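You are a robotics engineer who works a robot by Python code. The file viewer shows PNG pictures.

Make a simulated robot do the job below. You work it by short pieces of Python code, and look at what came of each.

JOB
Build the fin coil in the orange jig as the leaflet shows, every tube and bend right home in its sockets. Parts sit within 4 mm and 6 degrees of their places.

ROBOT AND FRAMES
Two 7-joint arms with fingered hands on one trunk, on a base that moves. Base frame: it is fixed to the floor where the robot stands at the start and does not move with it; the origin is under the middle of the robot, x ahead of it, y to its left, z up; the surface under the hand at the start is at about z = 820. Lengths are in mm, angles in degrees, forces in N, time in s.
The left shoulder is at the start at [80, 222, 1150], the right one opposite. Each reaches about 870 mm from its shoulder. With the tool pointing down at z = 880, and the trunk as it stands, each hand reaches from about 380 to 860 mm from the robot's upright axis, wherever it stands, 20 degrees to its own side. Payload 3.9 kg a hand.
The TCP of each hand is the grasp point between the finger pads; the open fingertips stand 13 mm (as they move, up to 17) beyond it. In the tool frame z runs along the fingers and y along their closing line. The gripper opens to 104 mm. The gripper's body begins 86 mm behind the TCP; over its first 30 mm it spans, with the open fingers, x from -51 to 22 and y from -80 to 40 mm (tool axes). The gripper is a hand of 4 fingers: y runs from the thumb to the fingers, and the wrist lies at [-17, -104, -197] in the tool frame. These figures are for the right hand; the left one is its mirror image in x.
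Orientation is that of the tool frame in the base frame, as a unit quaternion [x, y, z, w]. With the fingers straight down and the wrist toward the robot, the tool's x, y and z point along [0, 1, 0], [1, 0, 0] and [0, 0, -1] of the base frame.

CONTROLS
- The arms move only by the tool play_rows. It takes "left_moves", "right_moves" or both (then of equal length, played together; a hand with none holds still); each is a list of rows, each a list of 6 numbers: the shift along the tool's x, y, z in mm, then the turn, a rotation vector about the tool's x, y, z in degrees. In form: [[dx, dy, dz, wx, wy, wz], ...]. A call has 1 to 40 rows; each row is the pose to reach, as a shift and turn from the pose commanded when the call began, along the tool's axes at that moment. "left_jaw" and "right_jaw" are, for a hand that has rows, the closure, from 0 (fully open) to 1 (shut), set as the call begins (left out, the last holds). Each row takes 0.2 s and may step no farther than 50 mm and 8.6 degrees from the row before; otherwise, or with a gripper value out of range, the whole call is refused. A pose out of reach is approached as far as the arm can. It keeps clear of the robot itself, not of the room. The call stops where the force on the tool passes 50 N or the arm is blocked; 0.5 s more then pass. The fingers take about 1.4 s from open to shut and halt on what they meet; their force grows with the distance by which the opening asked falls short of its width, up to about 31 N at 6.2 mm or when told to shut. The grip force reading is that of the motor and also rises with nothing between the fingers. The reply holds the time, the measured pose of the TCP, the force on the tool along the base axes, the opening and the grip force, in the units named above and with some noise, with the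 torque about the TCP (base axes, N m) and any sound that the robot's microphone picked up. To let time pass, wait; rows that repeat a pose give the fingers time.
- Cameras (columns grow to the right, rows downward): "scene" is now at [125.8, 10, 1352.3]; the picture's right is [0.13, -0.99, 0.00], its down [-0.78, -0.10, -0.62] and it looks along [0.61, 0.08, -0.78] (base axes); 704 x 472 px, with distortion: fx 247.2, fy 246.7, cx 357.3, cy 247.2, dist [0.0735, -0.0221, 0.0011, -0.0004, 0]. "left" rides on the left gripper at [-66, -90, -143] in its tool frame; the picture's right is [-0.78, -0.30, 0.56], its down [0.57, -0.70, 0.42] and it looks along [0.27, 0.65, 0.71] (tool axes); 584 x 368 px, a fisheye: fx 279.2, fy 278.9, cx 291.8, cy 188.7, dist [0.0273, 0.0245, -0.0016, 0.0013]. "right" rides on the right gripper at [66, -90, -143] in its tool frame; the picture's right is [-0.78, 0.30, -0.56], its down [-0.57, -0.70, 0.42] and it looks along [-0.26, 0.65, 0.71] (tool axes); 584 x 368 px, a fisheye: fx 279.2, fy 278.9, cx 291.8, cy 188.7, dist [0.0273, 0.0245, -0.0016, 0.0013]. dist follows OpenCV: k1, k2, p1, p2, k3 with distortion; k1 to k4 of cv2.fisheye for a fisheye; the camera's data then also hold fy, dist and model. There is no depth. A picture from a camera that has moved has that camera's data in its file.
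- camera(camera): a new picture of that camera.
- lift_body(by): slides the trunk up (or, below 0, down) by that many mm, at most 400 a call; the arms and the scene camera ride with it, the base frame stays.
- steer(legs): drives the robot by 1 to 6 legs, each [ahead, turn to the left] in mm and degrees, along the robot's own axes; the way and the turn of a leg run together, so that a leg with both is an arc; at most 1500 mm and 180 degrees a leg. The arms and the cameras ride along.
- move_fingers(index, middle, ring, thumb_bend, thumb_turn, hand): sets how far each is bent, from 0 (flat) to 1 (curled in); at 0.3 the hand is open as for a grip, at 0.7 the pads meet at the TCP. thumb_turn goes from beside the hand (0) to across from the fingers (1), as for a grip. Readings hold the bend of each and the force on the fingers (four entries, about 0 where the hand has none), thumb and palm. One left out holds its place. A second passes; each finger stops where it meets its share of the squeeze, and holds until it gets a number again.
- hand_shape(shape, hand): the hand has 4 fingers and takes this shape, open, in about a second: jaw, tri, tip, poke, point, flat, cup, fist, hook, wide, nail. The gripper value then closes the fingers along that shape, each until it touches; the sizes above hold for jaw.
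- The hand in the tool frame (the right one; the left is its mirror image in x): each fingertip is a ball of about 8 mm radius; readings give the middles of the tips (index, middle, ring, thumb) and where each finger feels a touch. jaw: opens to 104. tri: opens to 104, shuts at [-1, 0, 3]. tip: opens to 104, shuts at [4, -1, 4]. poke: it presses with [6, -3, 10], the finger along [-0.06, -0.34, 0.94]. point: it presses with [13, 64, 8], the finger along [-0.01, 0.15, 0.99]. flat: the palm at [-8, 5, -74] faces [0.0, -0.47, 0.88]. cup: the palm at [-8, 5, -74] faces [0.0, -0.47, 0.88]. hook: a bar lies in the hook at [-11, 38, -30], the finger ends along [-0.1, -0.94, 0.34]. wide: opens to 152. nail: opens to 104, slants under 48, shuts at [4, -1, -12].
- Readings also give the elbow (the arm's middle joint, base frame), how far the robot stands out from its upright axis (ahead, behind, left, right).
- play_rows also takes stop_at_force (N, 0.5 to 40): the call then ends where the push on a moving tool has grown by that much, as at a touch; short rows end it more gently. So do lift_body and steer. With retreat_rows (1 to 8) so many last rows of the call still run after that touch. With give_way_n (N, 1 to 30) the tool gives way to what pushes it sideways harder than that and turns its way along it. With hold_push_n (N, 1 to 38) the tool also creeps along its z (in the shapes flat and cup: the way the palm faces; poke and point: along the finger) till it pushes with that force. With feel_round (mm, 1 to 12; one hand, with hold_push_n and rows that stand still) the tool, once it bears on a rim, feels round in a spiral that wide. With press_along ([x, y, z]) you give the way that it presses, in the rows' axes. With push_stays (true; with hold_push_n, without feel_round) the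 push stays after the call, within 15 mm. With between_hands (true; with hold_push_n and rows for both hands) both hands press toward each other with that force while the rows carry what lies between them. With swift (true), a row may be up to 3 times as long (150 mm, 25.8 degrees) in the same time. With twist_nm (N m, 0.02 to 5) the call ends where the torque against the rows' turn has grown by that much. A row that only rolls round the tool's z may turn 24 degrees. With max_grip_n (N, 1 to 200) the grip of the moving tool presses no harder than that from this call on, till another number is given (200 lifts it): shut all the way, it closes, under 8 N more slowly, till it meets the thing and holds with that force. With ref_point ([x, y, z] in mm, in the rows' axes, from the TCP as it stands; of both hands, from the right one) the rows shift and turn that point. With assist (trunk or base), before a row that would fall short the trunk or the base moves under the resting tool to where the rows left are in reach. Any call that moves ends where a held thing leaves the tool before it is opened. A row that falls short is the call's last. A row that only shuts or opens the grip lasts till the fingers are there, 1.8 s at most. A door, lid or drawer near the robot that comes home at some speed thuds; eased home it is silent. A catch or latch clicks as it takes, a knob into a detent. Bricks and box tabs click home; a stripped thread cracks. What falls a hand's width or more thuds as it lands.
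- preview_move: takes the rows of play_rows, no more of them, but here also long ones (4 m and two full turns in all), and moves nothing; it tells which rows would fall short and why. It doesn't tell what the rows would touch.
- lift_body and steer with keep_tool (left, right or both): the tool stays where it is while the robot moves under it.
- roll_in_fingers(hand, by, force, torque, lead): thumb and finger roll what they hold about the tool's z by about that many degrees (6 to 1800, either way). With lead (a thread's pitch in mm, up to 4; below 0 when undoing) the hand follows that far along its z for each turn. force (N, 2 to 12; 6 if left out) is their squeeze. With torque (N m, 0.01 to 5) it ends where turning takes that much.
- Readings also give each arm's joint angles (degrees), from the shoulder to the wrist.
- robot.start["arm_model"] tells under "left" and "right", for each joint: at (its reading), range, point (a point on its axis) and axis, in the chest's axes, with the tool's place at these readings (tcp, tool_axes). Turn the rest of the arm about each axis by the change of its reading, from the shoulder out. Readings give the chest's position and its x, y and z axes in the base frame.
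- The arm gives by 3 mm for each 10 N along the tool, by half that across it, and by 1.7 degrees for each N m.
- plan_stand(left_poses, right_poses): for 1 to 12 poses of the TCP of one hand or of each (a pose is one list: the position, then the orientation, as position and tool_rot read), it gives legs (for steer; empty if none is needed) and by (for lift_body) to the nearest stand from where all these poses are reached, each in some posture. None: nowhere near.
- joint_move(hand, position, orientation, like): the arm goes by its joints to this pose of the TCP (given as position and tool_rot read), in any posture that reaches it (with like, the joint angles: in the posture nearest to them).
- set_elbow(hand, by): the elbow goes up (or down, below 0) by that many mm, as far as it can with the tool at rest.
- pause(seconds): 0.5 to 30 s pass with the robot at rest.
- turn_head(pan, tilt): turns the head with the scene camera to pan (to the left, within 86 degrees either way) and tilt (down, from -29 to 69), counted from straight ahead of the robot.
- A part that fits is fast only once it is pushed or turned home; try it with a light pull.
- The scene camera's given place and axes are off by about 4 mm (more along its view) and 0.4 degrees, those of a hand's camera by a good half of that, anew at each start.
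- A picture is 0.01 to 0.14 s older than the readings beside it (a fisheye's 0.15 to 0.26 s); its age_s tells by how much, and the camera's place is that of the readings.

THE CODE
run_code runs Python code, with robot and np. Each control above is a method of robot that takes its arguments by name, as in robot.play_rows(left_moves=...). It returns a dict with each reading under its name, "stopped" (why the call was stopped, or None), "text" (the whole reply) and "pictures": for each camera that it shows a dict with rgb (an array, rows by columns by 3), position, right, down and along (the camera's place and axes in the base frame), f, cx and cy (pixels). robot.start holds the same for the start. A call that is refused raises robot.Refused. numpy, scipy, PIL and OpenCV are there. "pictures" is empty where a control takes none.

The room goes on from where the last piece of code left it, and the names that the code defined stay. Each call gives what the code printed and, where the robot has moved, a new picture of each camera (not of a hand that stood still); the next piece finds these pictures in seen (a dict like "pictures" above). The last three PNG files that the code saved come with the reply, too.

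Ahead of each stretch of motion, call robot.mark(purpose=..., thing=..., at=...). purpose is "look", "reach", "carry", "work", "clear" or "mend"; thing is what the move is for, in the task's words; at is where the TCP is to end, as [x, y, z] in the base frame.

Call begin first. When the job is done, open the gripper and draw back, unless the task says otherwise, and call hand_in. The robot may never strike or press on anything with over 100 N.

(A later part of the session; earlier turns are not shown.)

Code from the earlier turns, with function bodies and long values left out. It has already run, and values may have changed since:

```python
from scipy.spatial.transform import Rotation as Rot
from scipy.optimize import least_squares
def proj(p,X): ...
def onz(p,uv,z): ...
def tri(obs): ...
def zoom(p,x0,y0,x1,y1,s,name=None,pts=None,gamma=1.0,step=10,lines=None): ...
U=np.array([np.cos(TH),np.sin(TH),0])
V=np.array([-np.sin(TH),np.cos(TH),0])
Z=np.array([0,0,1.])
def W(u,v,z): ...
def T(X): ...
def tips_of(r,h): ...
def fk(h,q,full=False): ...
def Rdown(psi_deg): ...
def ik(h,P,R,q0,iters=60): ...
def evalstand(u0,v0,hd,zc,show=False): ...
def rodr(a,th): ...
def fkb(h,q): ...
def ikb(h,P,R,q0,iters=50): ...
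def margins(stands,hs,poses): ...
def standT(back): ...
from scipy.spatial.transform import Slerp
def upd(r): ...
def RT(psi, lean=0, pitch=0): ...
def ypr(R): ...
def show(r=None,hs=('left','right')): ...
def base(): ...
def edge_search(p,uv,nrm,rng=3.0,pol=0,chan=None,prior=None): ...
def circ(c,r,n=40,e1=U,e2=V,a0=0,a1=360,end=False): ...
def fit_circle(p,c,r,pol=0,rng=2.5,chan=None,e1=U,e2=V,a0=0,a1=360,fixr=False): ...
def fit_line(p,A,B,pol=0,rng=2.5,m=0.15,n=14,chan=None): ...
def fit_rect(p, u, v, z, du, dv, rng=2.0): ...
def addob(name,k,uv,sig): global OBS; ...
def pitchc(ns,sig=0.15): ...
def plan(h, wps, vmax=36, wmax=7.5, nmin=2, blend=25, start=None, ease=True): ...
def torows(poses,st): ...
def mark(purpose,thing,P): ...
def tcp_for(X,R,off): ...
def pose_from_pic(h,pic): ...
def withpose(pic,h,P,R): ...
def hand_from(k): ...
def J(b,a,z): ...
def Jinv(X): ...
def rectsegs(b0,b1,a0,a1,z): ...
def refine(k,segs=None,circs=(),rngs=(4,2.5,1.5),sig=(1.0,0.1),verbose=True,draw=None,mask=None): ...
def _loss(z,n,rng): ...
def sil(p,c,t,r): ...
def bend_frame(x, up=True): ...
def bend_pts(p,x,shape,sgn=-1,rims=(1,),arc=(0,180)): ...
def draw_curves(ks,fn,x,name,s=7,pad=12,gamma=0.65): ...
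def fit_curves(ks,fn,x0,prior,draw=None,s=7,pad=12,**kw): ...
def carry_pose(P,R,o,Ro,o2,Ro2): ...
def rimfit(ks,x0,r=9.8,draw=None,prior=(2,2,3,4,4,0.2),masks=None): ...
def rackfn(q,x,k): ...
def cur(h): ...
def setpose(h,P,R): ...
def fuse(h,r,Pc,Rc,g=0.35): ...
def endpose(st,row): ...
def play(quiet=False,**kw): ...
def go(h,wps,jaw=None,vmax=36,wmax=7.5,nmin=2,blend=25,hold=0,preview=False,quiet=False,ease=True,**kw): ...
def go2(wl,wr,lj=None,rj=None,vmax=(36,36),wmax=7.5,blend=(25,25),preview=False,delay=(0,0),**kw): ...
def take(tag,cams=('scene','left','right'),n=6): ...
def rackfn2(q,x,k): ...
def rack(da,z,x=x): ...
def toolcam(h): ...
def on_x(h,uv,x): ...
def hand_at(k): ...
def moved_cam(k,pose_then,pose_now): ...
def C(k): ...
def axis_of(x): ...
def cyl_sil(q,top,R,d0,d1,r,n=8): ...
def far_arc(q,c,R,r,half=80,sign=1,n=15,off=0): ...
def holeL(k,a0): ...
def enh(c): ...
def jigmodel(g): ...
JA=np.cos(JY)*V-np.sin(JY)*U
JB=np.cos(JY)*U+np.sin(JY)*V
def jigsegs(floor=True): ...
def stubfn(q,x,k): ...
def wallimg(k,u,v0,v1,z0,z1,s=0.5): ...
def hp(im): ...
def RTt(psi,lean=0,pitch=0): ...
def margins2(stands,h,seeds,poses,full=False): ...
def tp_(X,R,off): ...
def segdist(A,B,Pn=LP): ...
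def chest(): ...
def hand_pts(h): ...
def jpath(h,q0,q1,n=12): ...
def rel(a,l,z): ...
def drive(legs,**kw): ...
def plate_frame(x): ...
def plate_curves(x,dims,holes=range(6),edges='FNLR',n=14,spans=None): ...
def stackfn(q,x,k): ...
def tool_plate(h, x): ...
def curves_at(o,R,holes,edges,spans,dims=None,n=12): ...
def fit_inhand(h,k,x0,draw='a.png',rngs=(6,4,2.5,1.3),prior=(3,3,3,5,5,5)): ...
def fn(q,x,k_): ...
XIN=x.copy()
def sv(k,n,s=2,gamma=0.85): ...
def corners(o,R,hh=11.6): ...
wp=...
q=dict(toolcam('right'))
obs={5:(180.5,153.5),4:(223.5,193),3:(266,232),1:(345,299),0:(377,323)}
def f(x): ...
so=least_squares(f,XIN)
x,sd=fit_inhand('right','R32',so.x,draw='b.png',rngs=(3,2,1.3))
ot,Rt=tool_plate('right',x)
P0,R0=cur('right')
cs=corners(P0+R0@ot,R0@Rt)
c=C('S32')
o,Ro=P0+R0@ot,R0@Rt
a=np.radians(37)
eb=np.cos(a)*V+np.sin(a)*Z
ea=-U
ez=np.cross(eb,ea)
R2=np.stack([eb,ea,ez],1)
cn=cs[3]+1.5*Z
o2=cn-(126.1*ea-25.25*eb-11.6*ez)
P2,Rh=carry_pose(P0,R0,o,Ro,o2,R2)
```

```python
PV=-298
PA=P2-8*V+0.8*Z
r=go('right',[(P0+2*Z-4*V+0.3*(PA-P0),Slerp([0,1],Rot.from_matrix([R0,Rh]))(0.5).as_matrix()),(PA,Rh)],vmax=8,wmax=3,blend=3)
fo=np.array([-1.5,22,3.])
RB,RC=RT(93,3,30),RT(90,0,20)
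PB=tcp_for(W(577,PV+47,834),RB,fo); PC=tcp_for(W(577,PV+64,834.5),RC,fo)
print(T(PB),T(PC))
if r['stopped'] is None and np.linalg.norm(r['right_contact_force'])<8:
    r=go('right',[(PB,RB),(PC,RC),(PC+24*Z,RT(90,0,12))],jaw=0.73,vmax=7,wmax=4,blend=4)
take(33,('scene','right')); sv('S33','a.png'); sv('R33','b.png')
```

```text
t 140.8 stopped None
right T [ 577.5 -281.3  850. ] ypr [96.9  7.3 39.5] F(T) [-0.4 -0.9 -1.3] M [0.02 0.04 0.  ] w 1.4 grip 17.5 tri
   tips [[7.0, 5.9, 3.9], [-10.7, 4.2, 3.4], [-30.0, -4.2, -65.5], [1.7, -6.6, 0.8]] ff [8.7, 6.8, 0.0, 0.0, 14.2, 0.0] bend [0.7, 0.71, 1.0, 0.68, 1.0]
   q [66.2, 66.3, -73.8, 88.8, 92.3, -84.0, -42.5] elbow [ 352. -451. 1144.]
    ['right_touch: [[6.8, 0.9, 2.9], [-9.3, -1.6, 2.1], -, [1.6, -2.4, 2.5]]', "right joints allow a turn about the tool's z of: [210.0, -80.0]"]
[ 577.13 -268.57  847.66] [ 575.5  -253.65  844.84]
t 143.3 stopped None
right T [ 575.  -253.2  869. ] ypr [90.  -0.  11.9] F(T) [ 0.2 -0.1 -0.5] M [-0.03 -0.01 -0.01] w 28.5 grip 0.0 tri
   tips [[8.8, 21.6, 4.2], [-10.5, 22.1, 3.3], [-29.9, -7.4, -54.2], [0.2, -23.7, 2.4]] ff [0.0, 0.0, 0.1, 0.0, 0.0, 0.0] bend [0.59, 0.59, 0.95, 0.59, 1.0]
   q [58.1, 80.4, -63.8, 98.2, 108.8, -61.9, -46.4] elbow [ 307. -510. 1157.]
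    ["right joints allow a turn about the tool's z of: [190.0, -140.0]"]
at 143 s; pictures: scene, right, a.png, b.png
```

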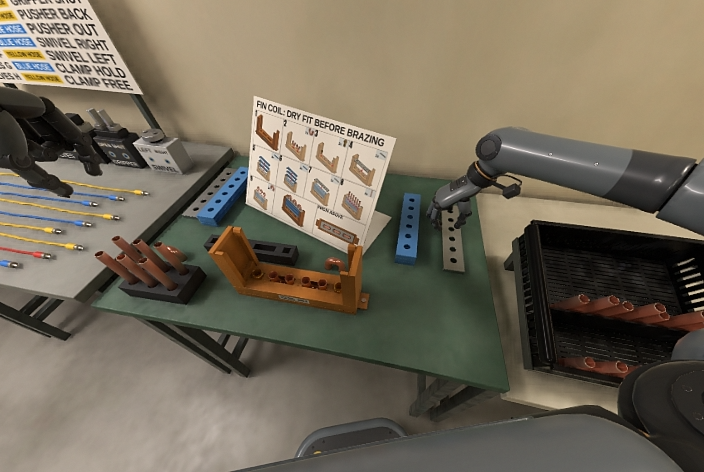

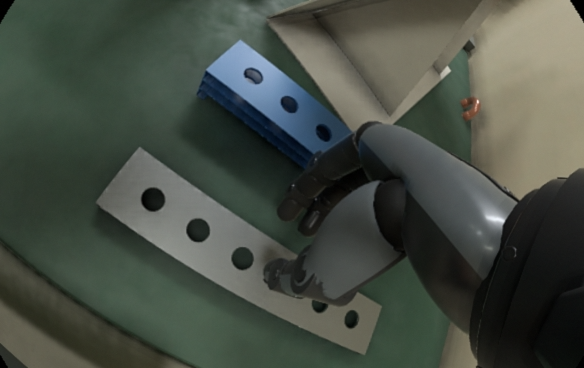

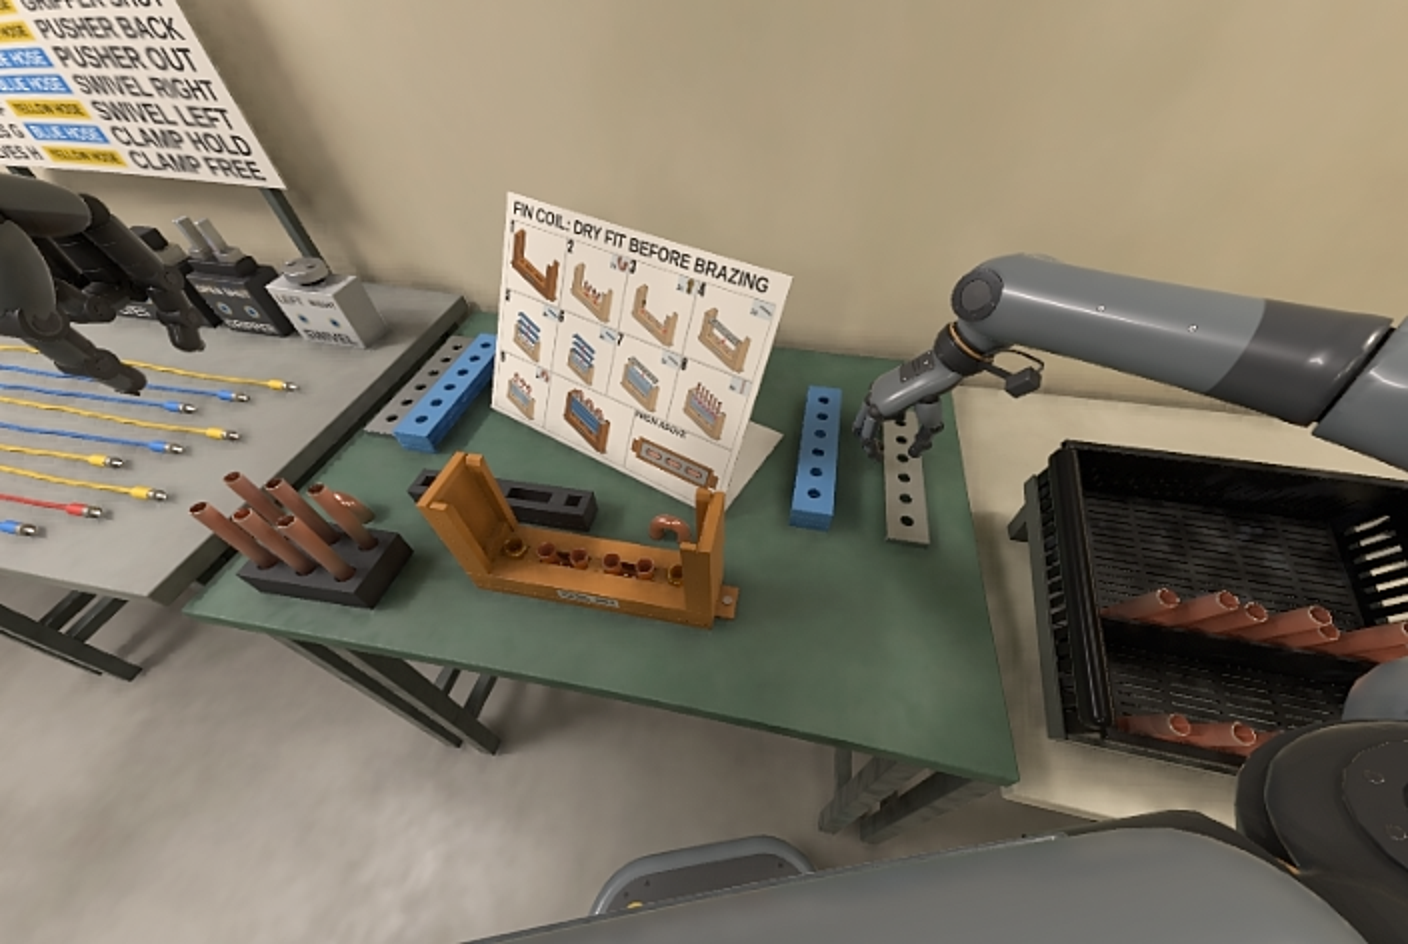

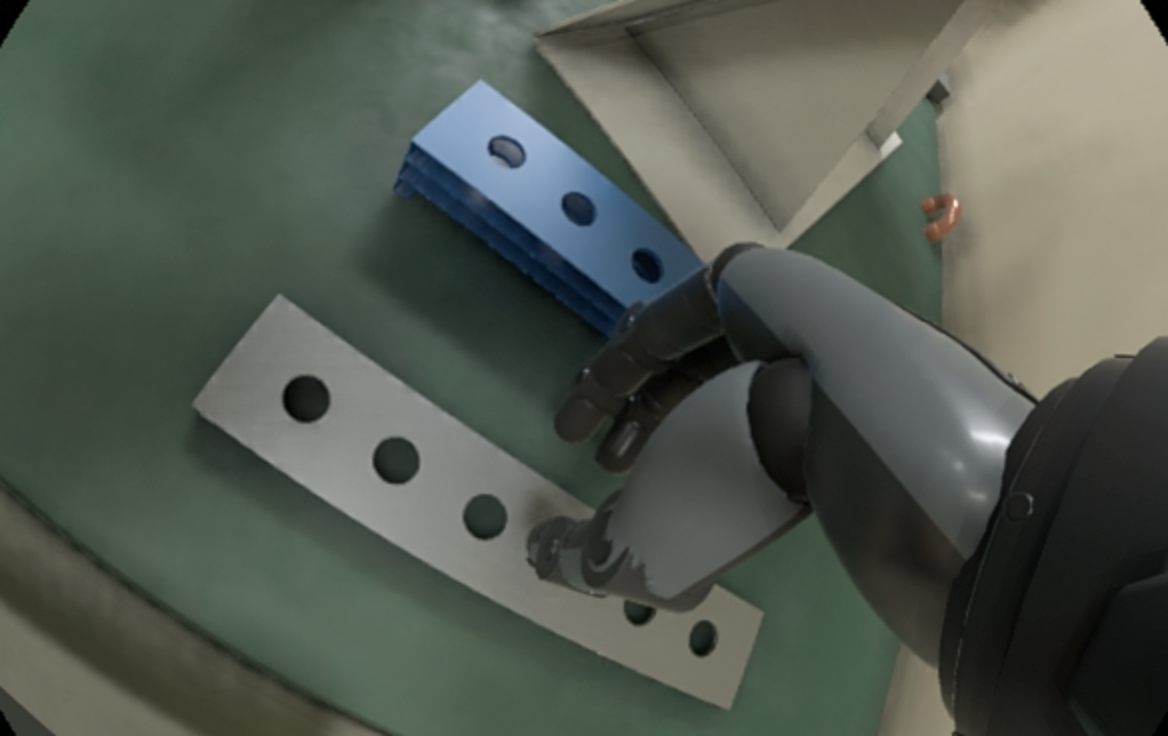

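```python
c=C('R33'); hp=np.array([T(onz(c,uv,831.6)) for uv in [(153,199.5),(198,230),(242.5,258.5),(351.5,319)]]).reshape(-1,3); print(hp.round(1))
d=hp[0]-hp[3]; x0=np.r_[(hp[0]+hp[3])[:2]/2,831.6,np.degrees(np.arctan2(-d[0],d[1])),0,0]; print(x0)
def fn(q,x,k):
    o,R=plate_frame(x)
    return curves_at(o,R,[5,4,3,0],'FNLR',[(30,120),(-100,-122)],n=9)
XP,sd=fit_curves(['R33'],fn,x0,[3,3,3,2,2,2],rngs=(4,2.5,1.3),draw='b.png',pad=15); print(XP.round(2),sd.round(2))
refine('S33')
XP2,sd=fit_curves(['S33'],fn,x0,[3,3,0.01,2,.01,.01],rngs=(3,2,1.3),draw='a.png',pad=15); print(XP2.round(2),sd.round(2))
P,R=cur('right'); print(T(P),ypr(R))
```

```text
[[ 485.9 -270.   831.6]
 [ 523.8 -269.8  831.6]
 [ 562.1 -270.   831.6]
 [ 676.5 -269.9  831.6]]
[ 581.17 -269.96  831.6    90.01    0.      0.  ]
[ 580.51 -270.02  832.55   89.98    0.21    0.1 ] [0.21 0.11 0.34 0.08 0.84 0.25]
S33 ex [-0.05  0.3  -0.12 -0.03  0.01  0.01] inl 146 / 186 med 0.16
[ 581.02 -272.13  831.6    90.19   -0.      0.  ] [0.38 0.29 0.01 0.21 0.01 0.01]
[ 575.32 -253.49  868.9 ] [90.   -0.   11.98]
at 143 s; pictures: b.png, a.png
```

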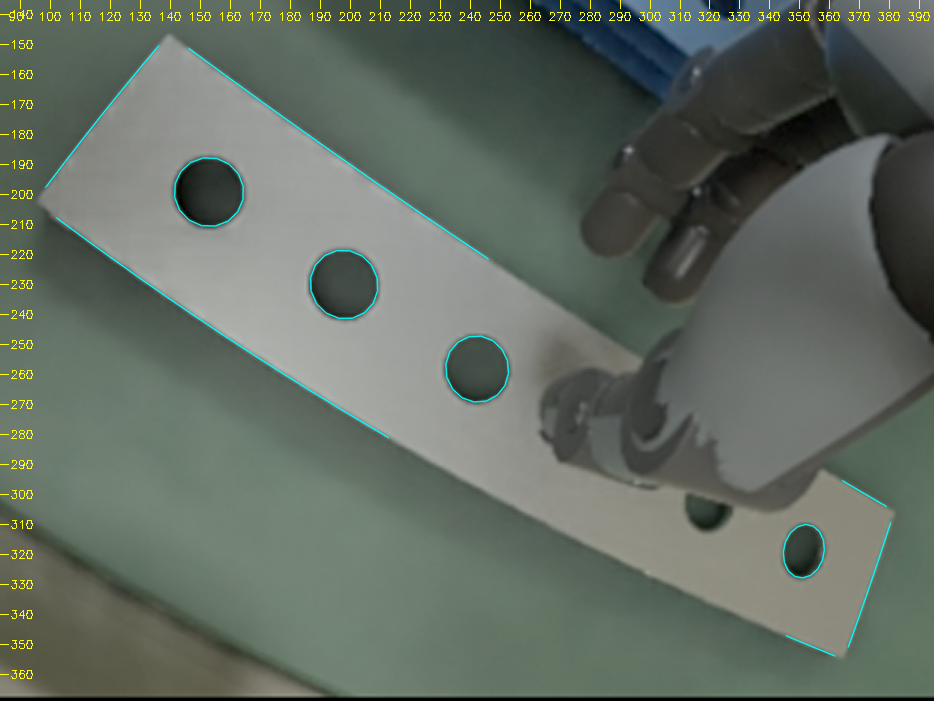

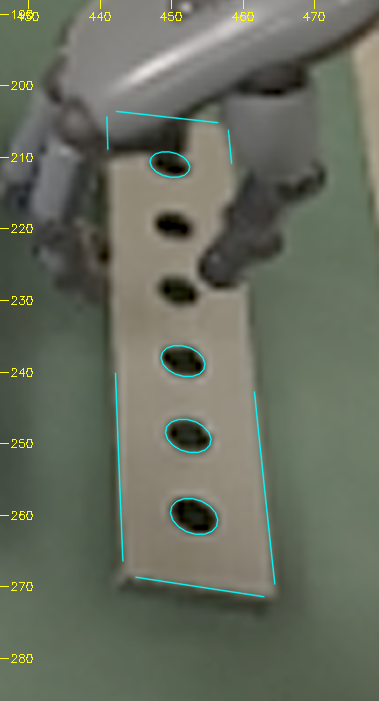

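```python
RG=RT(90,0,-1.1); PG=W(580.6,-269.2,833.6)
mark('reach','grey end plate',PG)
r=go('right',[(PG+18*Z,RG),(PG,RG)],jaw=0.40,vmax=9,wmax=5,blend=5)
print(T(tips_of(r,'right')).round(1))
take(34,('right',))
x,sd=fit_inhand('right','R34',[0,-0.8,2,1,0,0],draw='b.png'); print(x.round(2),sd.round(2))
```

```text
t 144.9 stopped None
right T [ 579.5 -269.9  833.7] ypr [90.1  0.  -1.2] F(T) [ 1.4 -0.5  0.2] M [ 0.02 -0.03 -0.02] w 61.1 grip 0.0 tri
   tips [[10.3, 39.7, 4.0], [-11.0, 37.4, 4.2], [-29.9, -7.4, -54.2], [0.1, -40.1, 2.7]] ff [0.0, 0.0, 0.0, 0.1, 0.0, 0.0] bend [0.46, 0.46, 0.95, 0.47, 0.99]
   q [48.3, 80.6, -58.1, 90.7, 123.5, -56.2, -64.8] elbow [ 297. -522. 1138.]
    ["right joints allow a turn about the tool's z of: [30.0, -130.0]"]
[[ 569.2 -230.1  830.5]
 [ 590.5 -232.4  830.2]
 [ 609.5 -278.3  887.7]
 [ 579.5 -309.9  830.2]]
[-0.16 -1.59  3.14  1.41  0.03  0.08] [0.16 0.14 0.21 0.34 0.14 0.1 ]
at 145 s; pictures: scene, right, b.png
```

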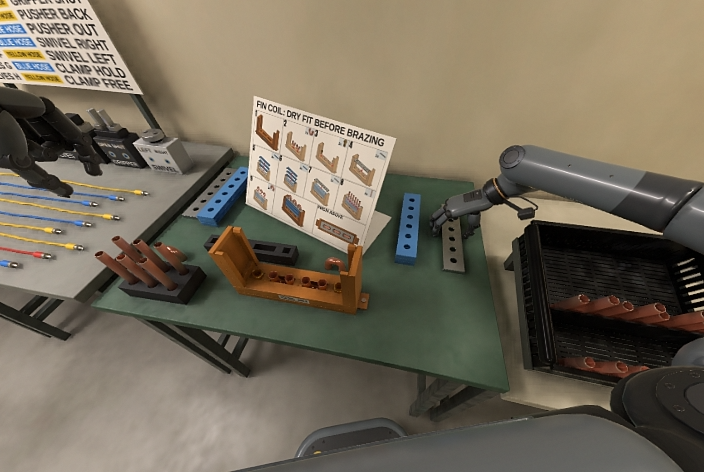

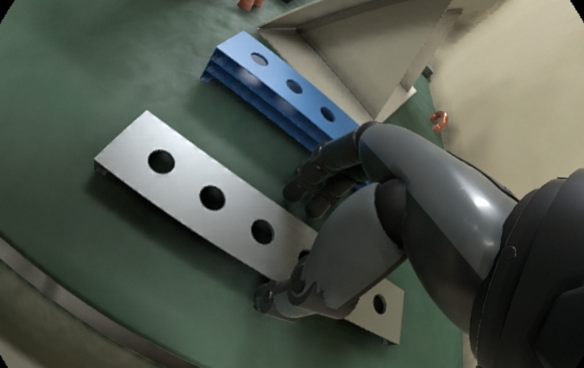

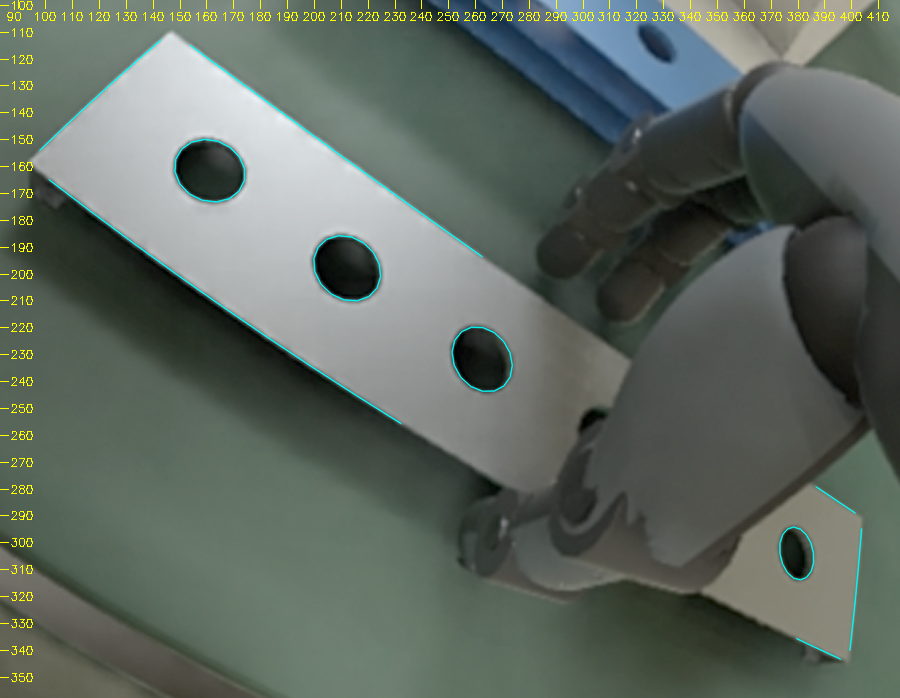

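```python
z6=[0.]*6
r=play(right_moves=[[0,-0.5,1.0,0,0,0]]*4,hold_push_n=3)
r=play(right_moves=[z6]*6,right_jaw=1.0,max_grip_n=5,hold_push_n=3)
take(35,('right',))
x,sd=fit_inhand('right','R35',[0,-0.8,1,1,0,0],draw='b.png'); print(x.round(2),sd.round(2))
```

```text
t 145.8 stopped None
right T [ 579.7 -269.5  833.1] ypr [90.1 -0.1 -0.8] F(T) [ 0.7 -1.4  3.7] M [-0.16  0.03 -0.02] w 61.1 grip 0.1 tri
   tips [[10.3, 39.7, 4.0], [-11.0, 37.4, 4.2], [-29.9, -7.4, -54.2], [0.1, -40.1, 2.7]] ff [0.0, 0.0, 0.0, 0.1, 3.7, 0.1] bend [0.46, 0.46, 0.95, 0.47, 0.99]
   q [48.3, 80.5, -58.2, 90.8, 123.1, -56.1, -64.5] elbow [ 299. -522. 1137.]
    ['left_mean force: [-0.1, 0.06, -0.11]', 'right_mean force: [0.1, -0.2, 3.76]', 'right_touch: [-, -, -, [3.8, -46.1, 11.8]]', "right joints allow a turn about the tool's z of: [30.0, -130.0]"]
t 147.6 stopped None
right T [ 580.3 -270.8  833.4] ypr [90.  -0.1 -0.7] F(T) [ 0.3 -1.4  2.8] M [-0.14  0.01 -0.01] w 44.4 grip 5.1 tri
   tips [[8.9, 27.8, 4.6], [-11.3, 28.2, 3.8], [-30.2, -6.4, -60.4], [-0.1, -34.8, 2.9]] ff [2.0, 2.9, 0.0, 0.0, 7.9, 0.0] bend [0.54, 0.55, 0.99, 0.53, 1.0]
   q [48.3, 80.6, -58.2, 90.8, 123.1, -56.2, -64.5] elbow [ 297. -525. 1138.]
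    ['left_mean force: [0.02, -0.33, 0.02]', 'right_mean force: [-0.51, -0.66, 2.96]', 'right_touch: [[8.8, 21.6, 3.1], [-10.3, 22.4, 3.9], -, [1.1, -33.3, 7.4]]', "right joints allow a turn about the tool's z of: [30.0, -130.0]"]
[-0.45 -1.37  1.04  0.97  0.04  0.24] [0.18 0.15 0.22 0.34 0.15 0.1 ]
at 148 s; pictures: scene, right, b.png
```

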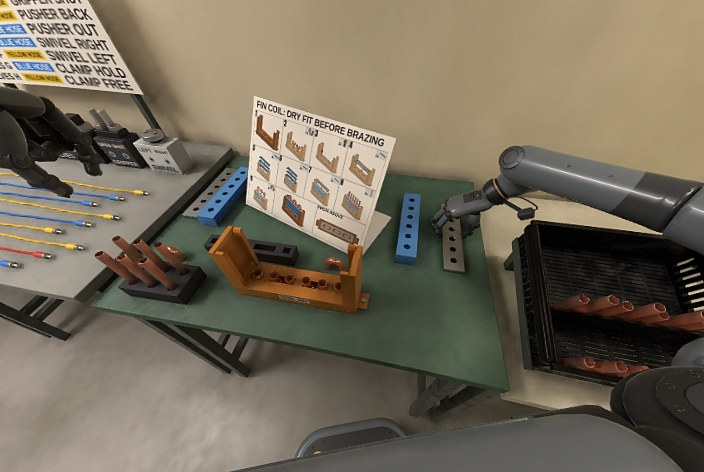

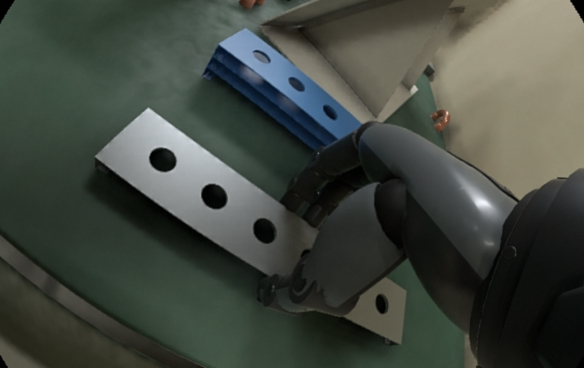

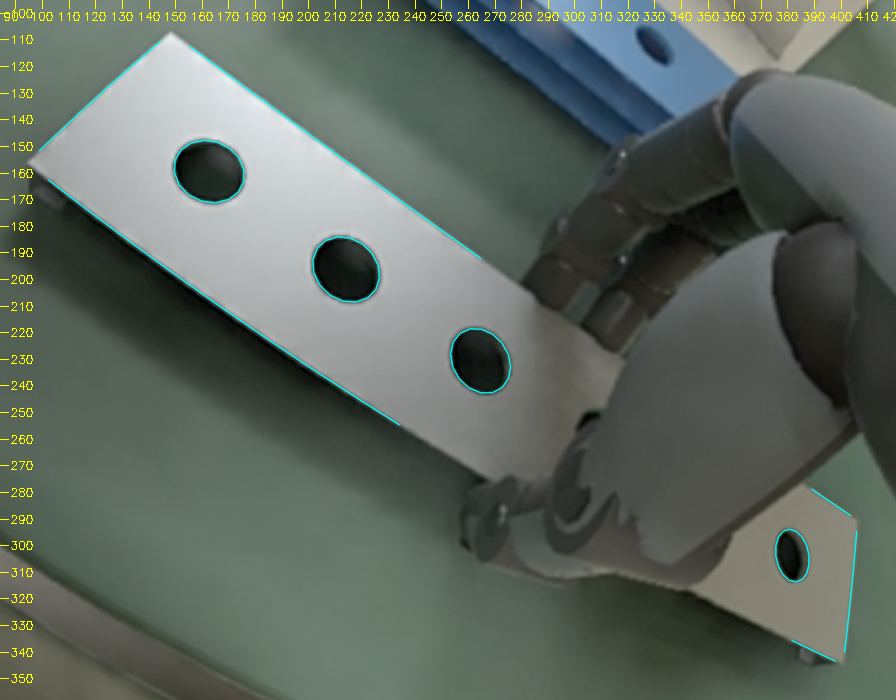

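```python
mark('carry','grey end plate',J(0,0,890))
P0,R0=cur('right')
r=go('right',[(P0+26*Z,R0)],vmax=8)
take(36,('right',))
x,sd=fit_inhand('right','R36',x,draw='b.png'); print(x.round(2),sd.round(2))
```

```text
t 149.1 stopped None
right T [ 579.9 -270.5  856.9] ypr [90.2 -0.1 -1.1] F(T) [-0.1  0.3 -2.2] M [-0.02  0.03  0.01] w 44.6 grip 5.4 tri
   tips [[8.9, 27.8, 4.6], [-11.3, 28.2, 3.8], [-29.8, -5.6, -62.8], [-0.1, -34.8, 2.9]] ff [2.2, 3.0, 0.0, 0.0, 5.3, 0.0] bend [0.54, 0.55, 1.0, 0.51, 1.0]
   q [49.2, 82.6, -56.7, 92.5, 124.0, -57.9, -63.0] elbow [ 292. -529. 1146.]
    ['right_touch: [[8.6, 22.2, 3.2], [-10.5, 21.8, 3.3], -, [-0.2, -28.4, 3.1]]', "right joints allow a turn about the tool's z of: [40.0, -130.0]"]
[-0.3  -1.24  1.58  0.38 -2.36  0.65] [0.18 0.16 0.23 0.38 0.15 0.11]
at 149 s; pictures: scene, right, b.png
```

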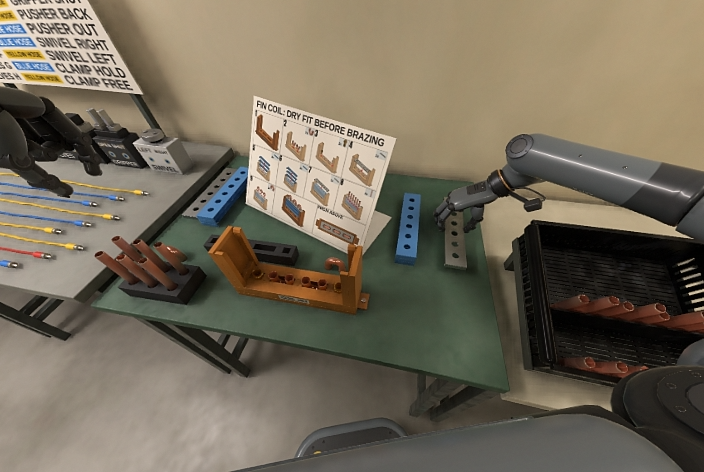

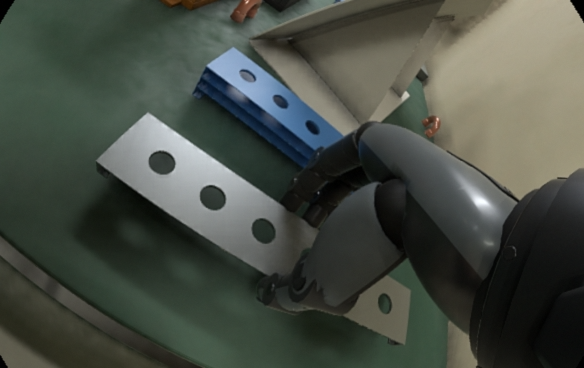

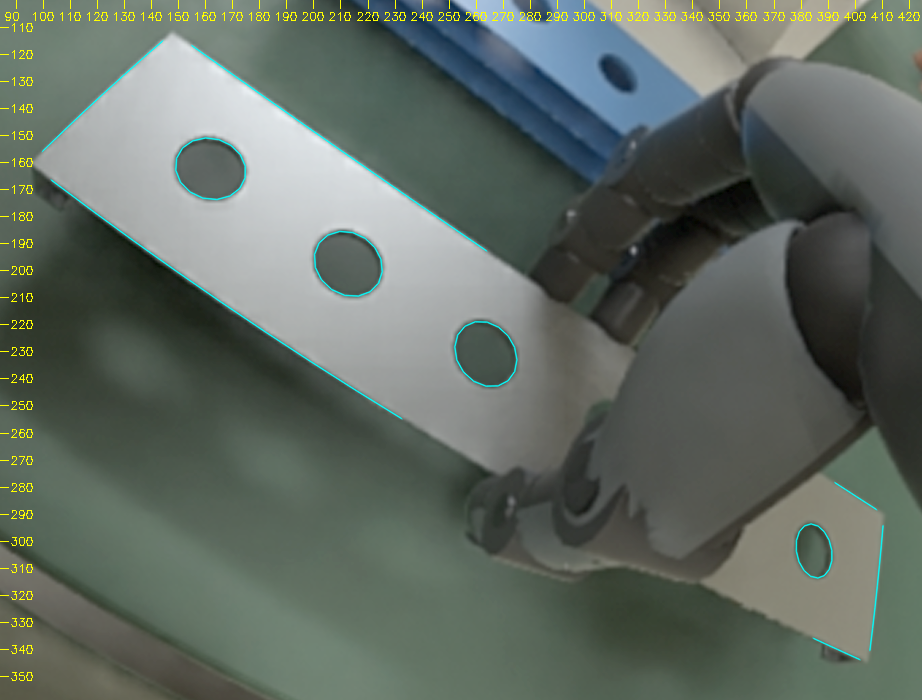

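```python
XIN=x.copy(); ot,Rt=tool_plate('right',XIN)
RP=np.stack([JB,JA,Z],1)
def place_pose(h,xin,b,a,z):
    ot,Rt=tool_plate(h,xin); R=RP@Rt.T; return J(b,a,z)-R@ot,R
PJ,RJh=place_pose('right',XIN,0,0,1003); print(T(PJ),ypr(RJh))
def check(h,wp,xin,**kw):
    ot,Rt=tool_plate(h,xin); s=1 if h=='right' else -1
    poses,st=plan(h,wp,**kw)
    for P,R in poses:
        o,Ro=P+R@ot,R@Rt; cs=corners(o,Ro); w=P+R@np.array([-17*s,-104,-197.]); cam=P+R@np.array([66*s,-90,-143.])
        dl=min(segdist(T(cs[i]),T(cs[i+2])) for i in(0,4))
        pts=np.concatenate([np.linspace(cs[i],cs[i+2],30) for i in(1,5)]); j=Jinv(pts); over=(np.abs(j[:,0])<45)&(np.abs(j[:,1])<150)
        print(T(P).round(),ypr(R).round(),'zmin %.0f'%cs[:,2].min(),'leaf plate %.0f hand %.0f cam %.0f'%(dl,segdist(T(P),T(w)),segdist(T(cam),T(w))),'over jig z %.0f'%j[over,2].min() if over.any() else '')
wp=[(W(560,-262,900),RT(88,0,-1)),(W(490,-215,975),RT(65,0,-1)),(W(410,-110,1015),RT(28,1,-1)),(W(345,40,1020),RT(3,2,-0.5)),(PJ,RJh)]
check('right',wp,XIN)
r=go('right',wp+[(PJ-118*Z,RJh)],preview=True)
```

```text
[ 335.31   86.31 1004.6 ] [ 0.39  2.36 -0.4 ]
[ 573. -267.  874.] [89. -0. -1.] zmin 855 leaf plate 194 hand 228 cam 286 
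[ 555. -259.  903.] [86. -0. -1.] zmin 884 leaf plate 177 hand 207 cam 278 
[ 534. -245.  927.] [80.  0. -1.] zmin 909 leaf plate 156 hand 186 cam 271 
[ 512. -230.  951.] [72.  0. -1.] zmin 932 leaf plate 139 hand 168 cam 268 
[ 492. -214.  972.] [65.  0. -1.] zmin 953 leaf plate 128 hand 155 cam 269 
[ 475. -195.  983.] [58.  0. -1.] zmin 964 leaf plate 116 hand 142 cam 267 
[ 459. -174.  991.] [50.  0. -1.] zmin 973 leaf plate 107 hand 132 cam 267 
[ 443. -153.  999.] [43.  1. -1.] zmin 981 leaf plate 103 hand 127 cam 272 over jig z 982
[ 427. -132. 1007.] [36.  1. -1.] zmin 990 leaf plate 105 hand 128 cam 280 over jig z 990
[ 411. -109. 1013.] [29.  1. -1.] zmin 997 leaf plate 109 hand 133 cam 291 over jig z 997
[ 397.  -80. 1016.] [23.  1. -1.] zmin 1000 leaf plate 113 hand 139 cam 302 over jig z 1000
[ 383.  -47. 1017.] [18.  1. -1.] zmin 1002 leaf plate 120 hand 151 cam 318 over jig z 1002
[ 369.  -15. 1018.] [12.  2. -1.] zmin 1003 leaf plate 131 hand 169 cam 336 over jig z 1003
[ 355.   18. 1019.] [ 7.  2. -1.] zmin 1005 leaf plate 147 hand 191 cam 357 over jig z 1005
[ 343.   50. 1016.] [ 3.  2. -0.] zmin 1002 leaf plate 160 hand 208 cam 373 over jig z 1002
[ 338.   75. 1008.] [ 1.  2. -0.] zmin 995 leaf plate 164 hand 216 cam 381 over jig z 995
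[ 335.   86. 1005.] [ 0.  2. -0.] zmin 991 leaf plate 166 hand 220 cam 384 over jig z 991
20 right hand would fall short: row 10 (row 10: joint 4, 6 at its end (1 is at the shoulder); short by 10.0 mm and 2.0 degrees; another posture of the arm reaches the last pose; with assist the robot looks for a place from which the rows are in reach)
right fingertips at the last pose, as now bent (base frame): [[376.0, -5.0, 884.0], [371.0, -24.0, 883.0], [332.0, -36.0, 948.0], [313.0, 3.0, 885.0]]
at 149 s; pictures: scene
```

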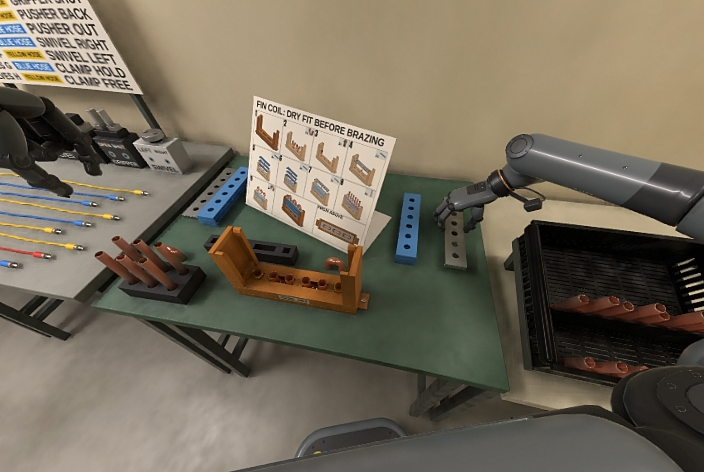

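```python
wp=[(W(570,-255,905),RT(85,0,-1)),(W(515,-185,970),RT(55,0,-1)),(W(445,-50,1008),RT(20,1,-1)),(W(365,65,1014),RT(3,2,-0.5)),(PJ,RJh)]
check('right',wp,XIN)
def pv(h,wp,**kw):
    poses,st=plan(h,wp,**kw); r=robot.preview_move(**{h+'_moves':torows(poses,st)}); print(len(poses),r['text'].split('\n')[0]); 
pv('right',wp+[(PJ-118*Z,RJh)])
```

```text
[ 577. -265.  875.] [88. -0. -1.] zmin 856 leaf plate 190 hand 227 cam 283 
[ 568. -253.  903.] [84. -0. -1.] zmin 884 leaf plate 168 hand 205 cam 269 
[ 556. -237.  921.] [77.  0. -1.] zmin 903 leaf plate 142 hand 182 cam 254 
[ 543. -220.  937.] [70.  0. -1.] zmin 918 leaf plate 118 hand 161 cam 241 
[ 530. -204.  953.] [63.  0. -1.] zmin 934 leaf plate 97 hand 141 cam 231 
[ 516. -185.  967.] [56.  0. -1.] zmin 949 leaf plate 81 hand 121 cam 225 
[ 502. -160.  977.] [49.  0. -1.] zmin 959 leaf plate 65 hand 100 cam 220 
[ 488. -132.  985.] [41.  0. -1.] zmin 967 leaf plate 53 hand 81 cam 220 
[ 473. -105.  993.] [34.  1. -1.] zmin 975 leaf plate 49 hand 72 cam 228 
[ 459.  -77. 1000.] [27.  1. -1.] zmin 984 leaf plate 52 hand 77 cam 242 
[ 443.  -49. 1007.] [20.  1. -1.] zmin 990 leaf plate 62 hand 94 cam 261 over jig z 990
[ 424.  -20. 1010.] [16.  1. -1.] zmin 994 leaf plate 76 hand 118 cam 284 over jig z 994
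[ 405.    8. 1011.] [11.  2. -1.] zmin 996 leaf plate 94 hand 143 cam 310 over jig z 996
[ 385.   36. 1013.] [ 7.  2. -1.] zmin 998 leaf plate 115 hand 168 cam 335 over jig z 998
[ 364.   63. 1012.] [ 3.  2. -1.] zmin 998 leaf plate 138 hand 193 cam 359 over jig z 998
[ 345.   79. 1008.] [ 1.  2. -0.] zmin 994 leaf plate 157 hand 212 cam 376 over jig z 994
[ 335.   86. 1005.] [ 0.  2. -0.] zmin 991 leaf plate 166 hand 220 cam 384 over jig z 991
20 every row is in reach
at 149 s; pictures: scene
```

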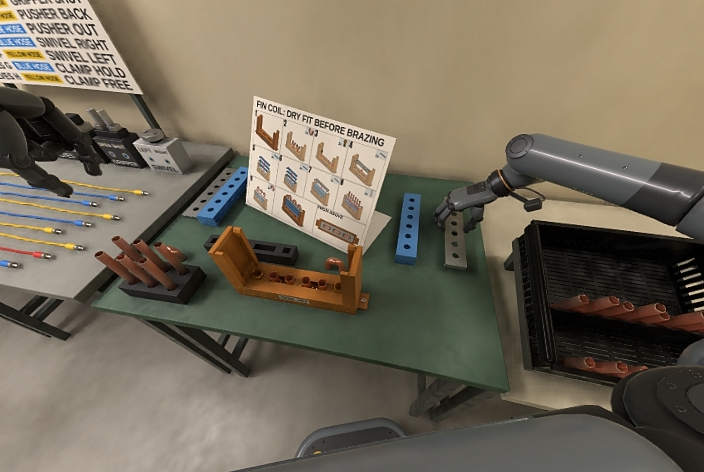

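```python
wp=[(W(568,-257,905),RT(85,0,-1)),(W(505,-190,972),RT(55,0,-1)),(W(430,-55,1008),RT(20,1,-1)),(W(358,62,1010),RT(3,2,-0.5)),(PJ-4*Z,RJh)]
poses,st=plan('right',wp); r=robot.preview_move(right_moves=torows(poses,st)); print(r['text'].split('\n')[0])
if 'every row' in r['text']:
    r=go('right',wp)
    take(37)
    x,sd=fit_inhand('right','R37',XIN,draw='b.png'); print(x.round(2),sd.round(2)); XIN=x
    sv('R37','a.png'); sv('L37','c.png')
```

```text
every row is in reach
t 153.0 stopped None
right T [335.1  86.5 999.6] ypr [ 0.4  2.7 -0.3] F(T) [-0.2 -0.3 -1.2] M [ 0.02 -0.04  0.  ] w 43.5 grip 4.8 tri
   tips [[8.9, 27.8, 4.6], [-11.5, 28.6, 5.4], [-29.6, -3.8, -63.3], [-1.5, -33.7, 3.5]] ff [2.7, 2.6, 0.1, 0.1, 5.1, 0.0] bend [0.54, 0.53, 1.0, 0.51, 1.0]
   q [95.5, 34.1, -79.2, 124.9, 65.1, -102.4, 128.1] elbow [ 381. -261. 1215.]
    ['right_touch: [[9.6, 21.5, 4.0], [-10.6, 22.3, 4.6], -, [-1.6, -27.0, 3.2]]', "right joints allow a turn about the tool's z of: [50.0, -280.0]"]
[ 0.05 -0.95  2.55  0.27 -2.07  0.98] [0.2  0.18 0.23 0.44 0.18 0.11]
at 153 s; pictures: scene, right, b.png, a.png, c.png
```

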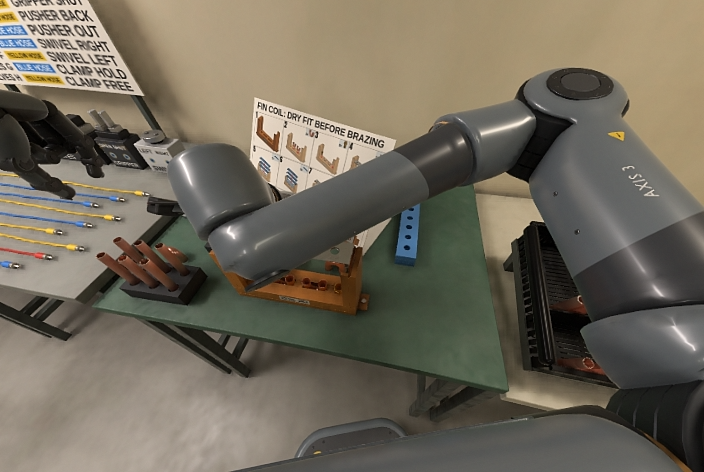

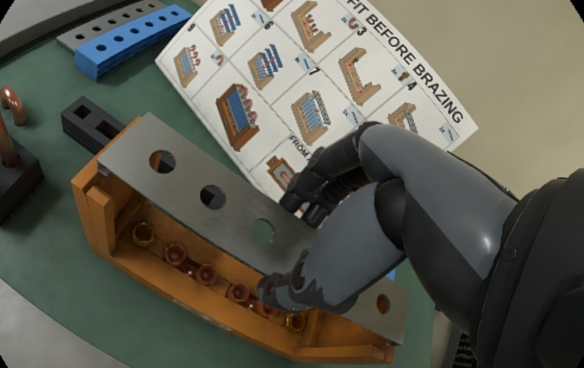

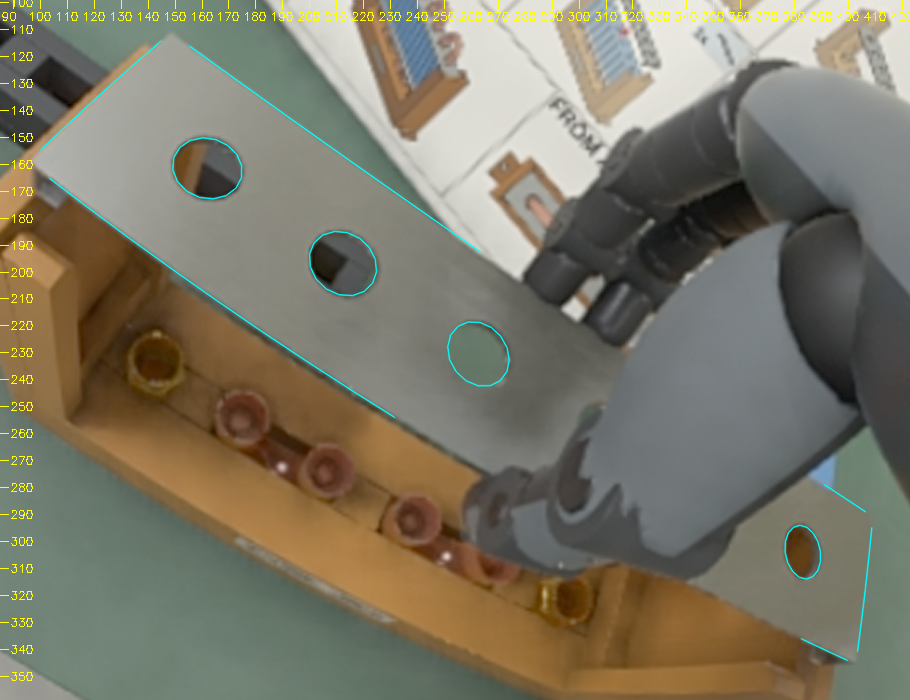

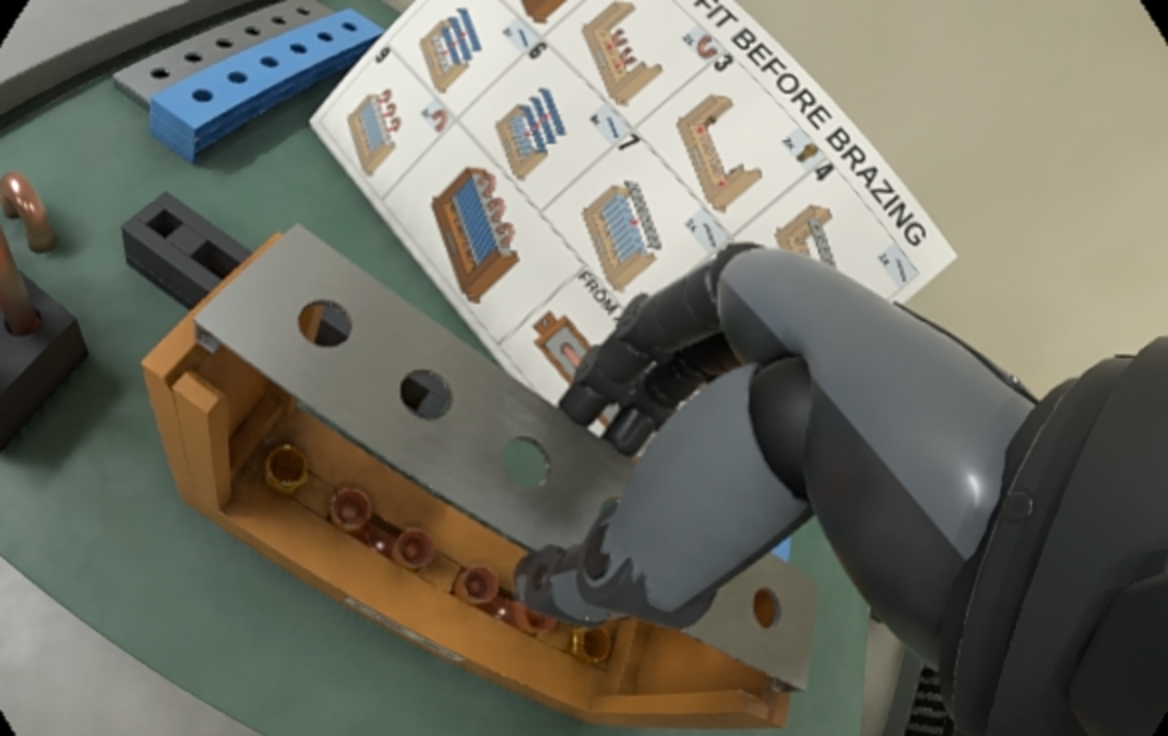

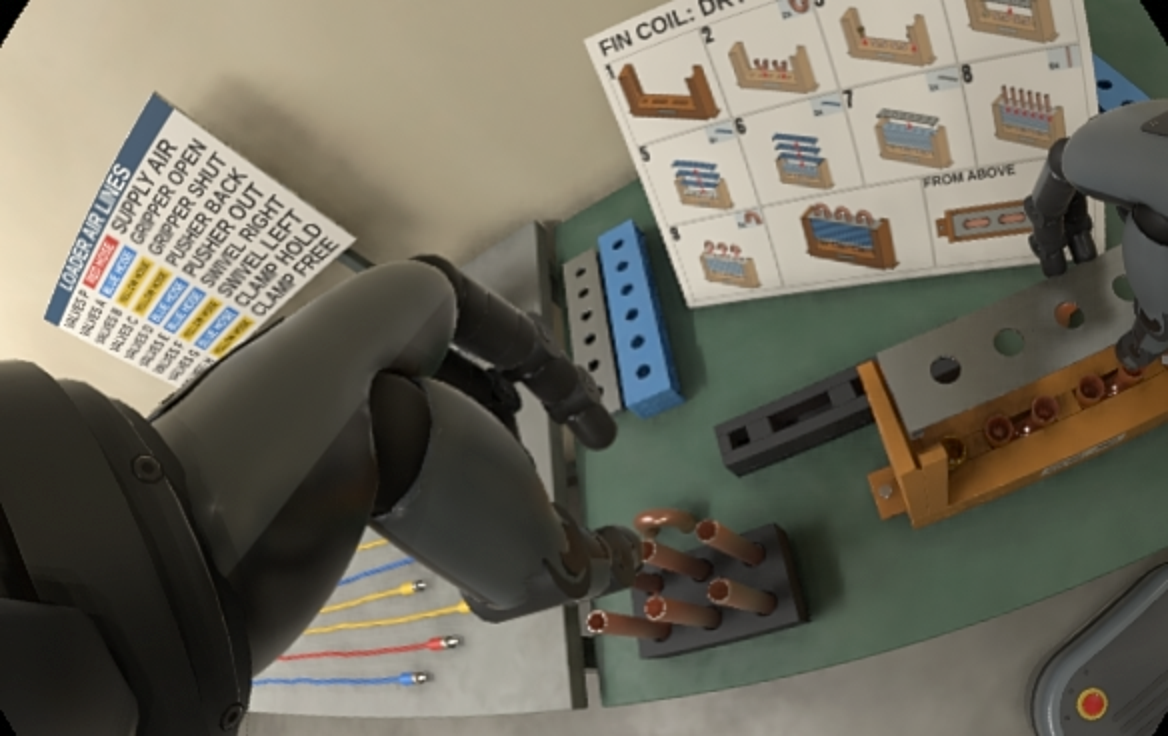

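```python
refine('R37',draw='a.png'); refine('L37')
Pv,Rv=hand_from('R37'); ot,Rt=tool_plate('right',XIN); o,Ro=Pv+Rv@ot,Rv@Rt
def jp(o,Ro):
    e=Rot.from_matrix(RP.T@Ro).as_euler('ZYX',degrees=True); return np.r_[Jinv(o),e].round(2)
print('vision',jp(o,Ro)); P,R=cur('right'); print('kin',jp(P+R@ot,R@Rt))
def fnL(q,x,k):
    o=J(*x[:3]); R=RP@Rot.from_euler('ZYX',x[3:],degrees=True).as_matrix()
    return curves_at(o,R,[5,4,3],'FNL',[(35,120)],n=9)
xl,sd=fit_curves(['L37'],fnL,jp(o,Ro),[3,3,3,2,2,2],rngs=(3,2,1.3),draw='b.png',pad=25); print(xl.round(2),sd.round(2))
```

```text
R37 ex [ 0.17 -0.91 -0.66  0.05  0.06 -0.  ] inl 162 / 210 med 0.19
L37 ex [ 0.65 -1.    0.58  0.07 -0.06 -0.  ] inl 89 / 133 med 0.24
vision [  0.95   1.16 998.17  -0.31  -0.08   0.56]
kin [  0.22   0.46 997.7   -0.32  -0.07   0.4 ]
[  0.63   2.15 998.14   0.03   1.19   1.56] [0.62 0.47 1.19 0.62 1.16 1.21]
at 153 s; pictures: a.png, b.png
```

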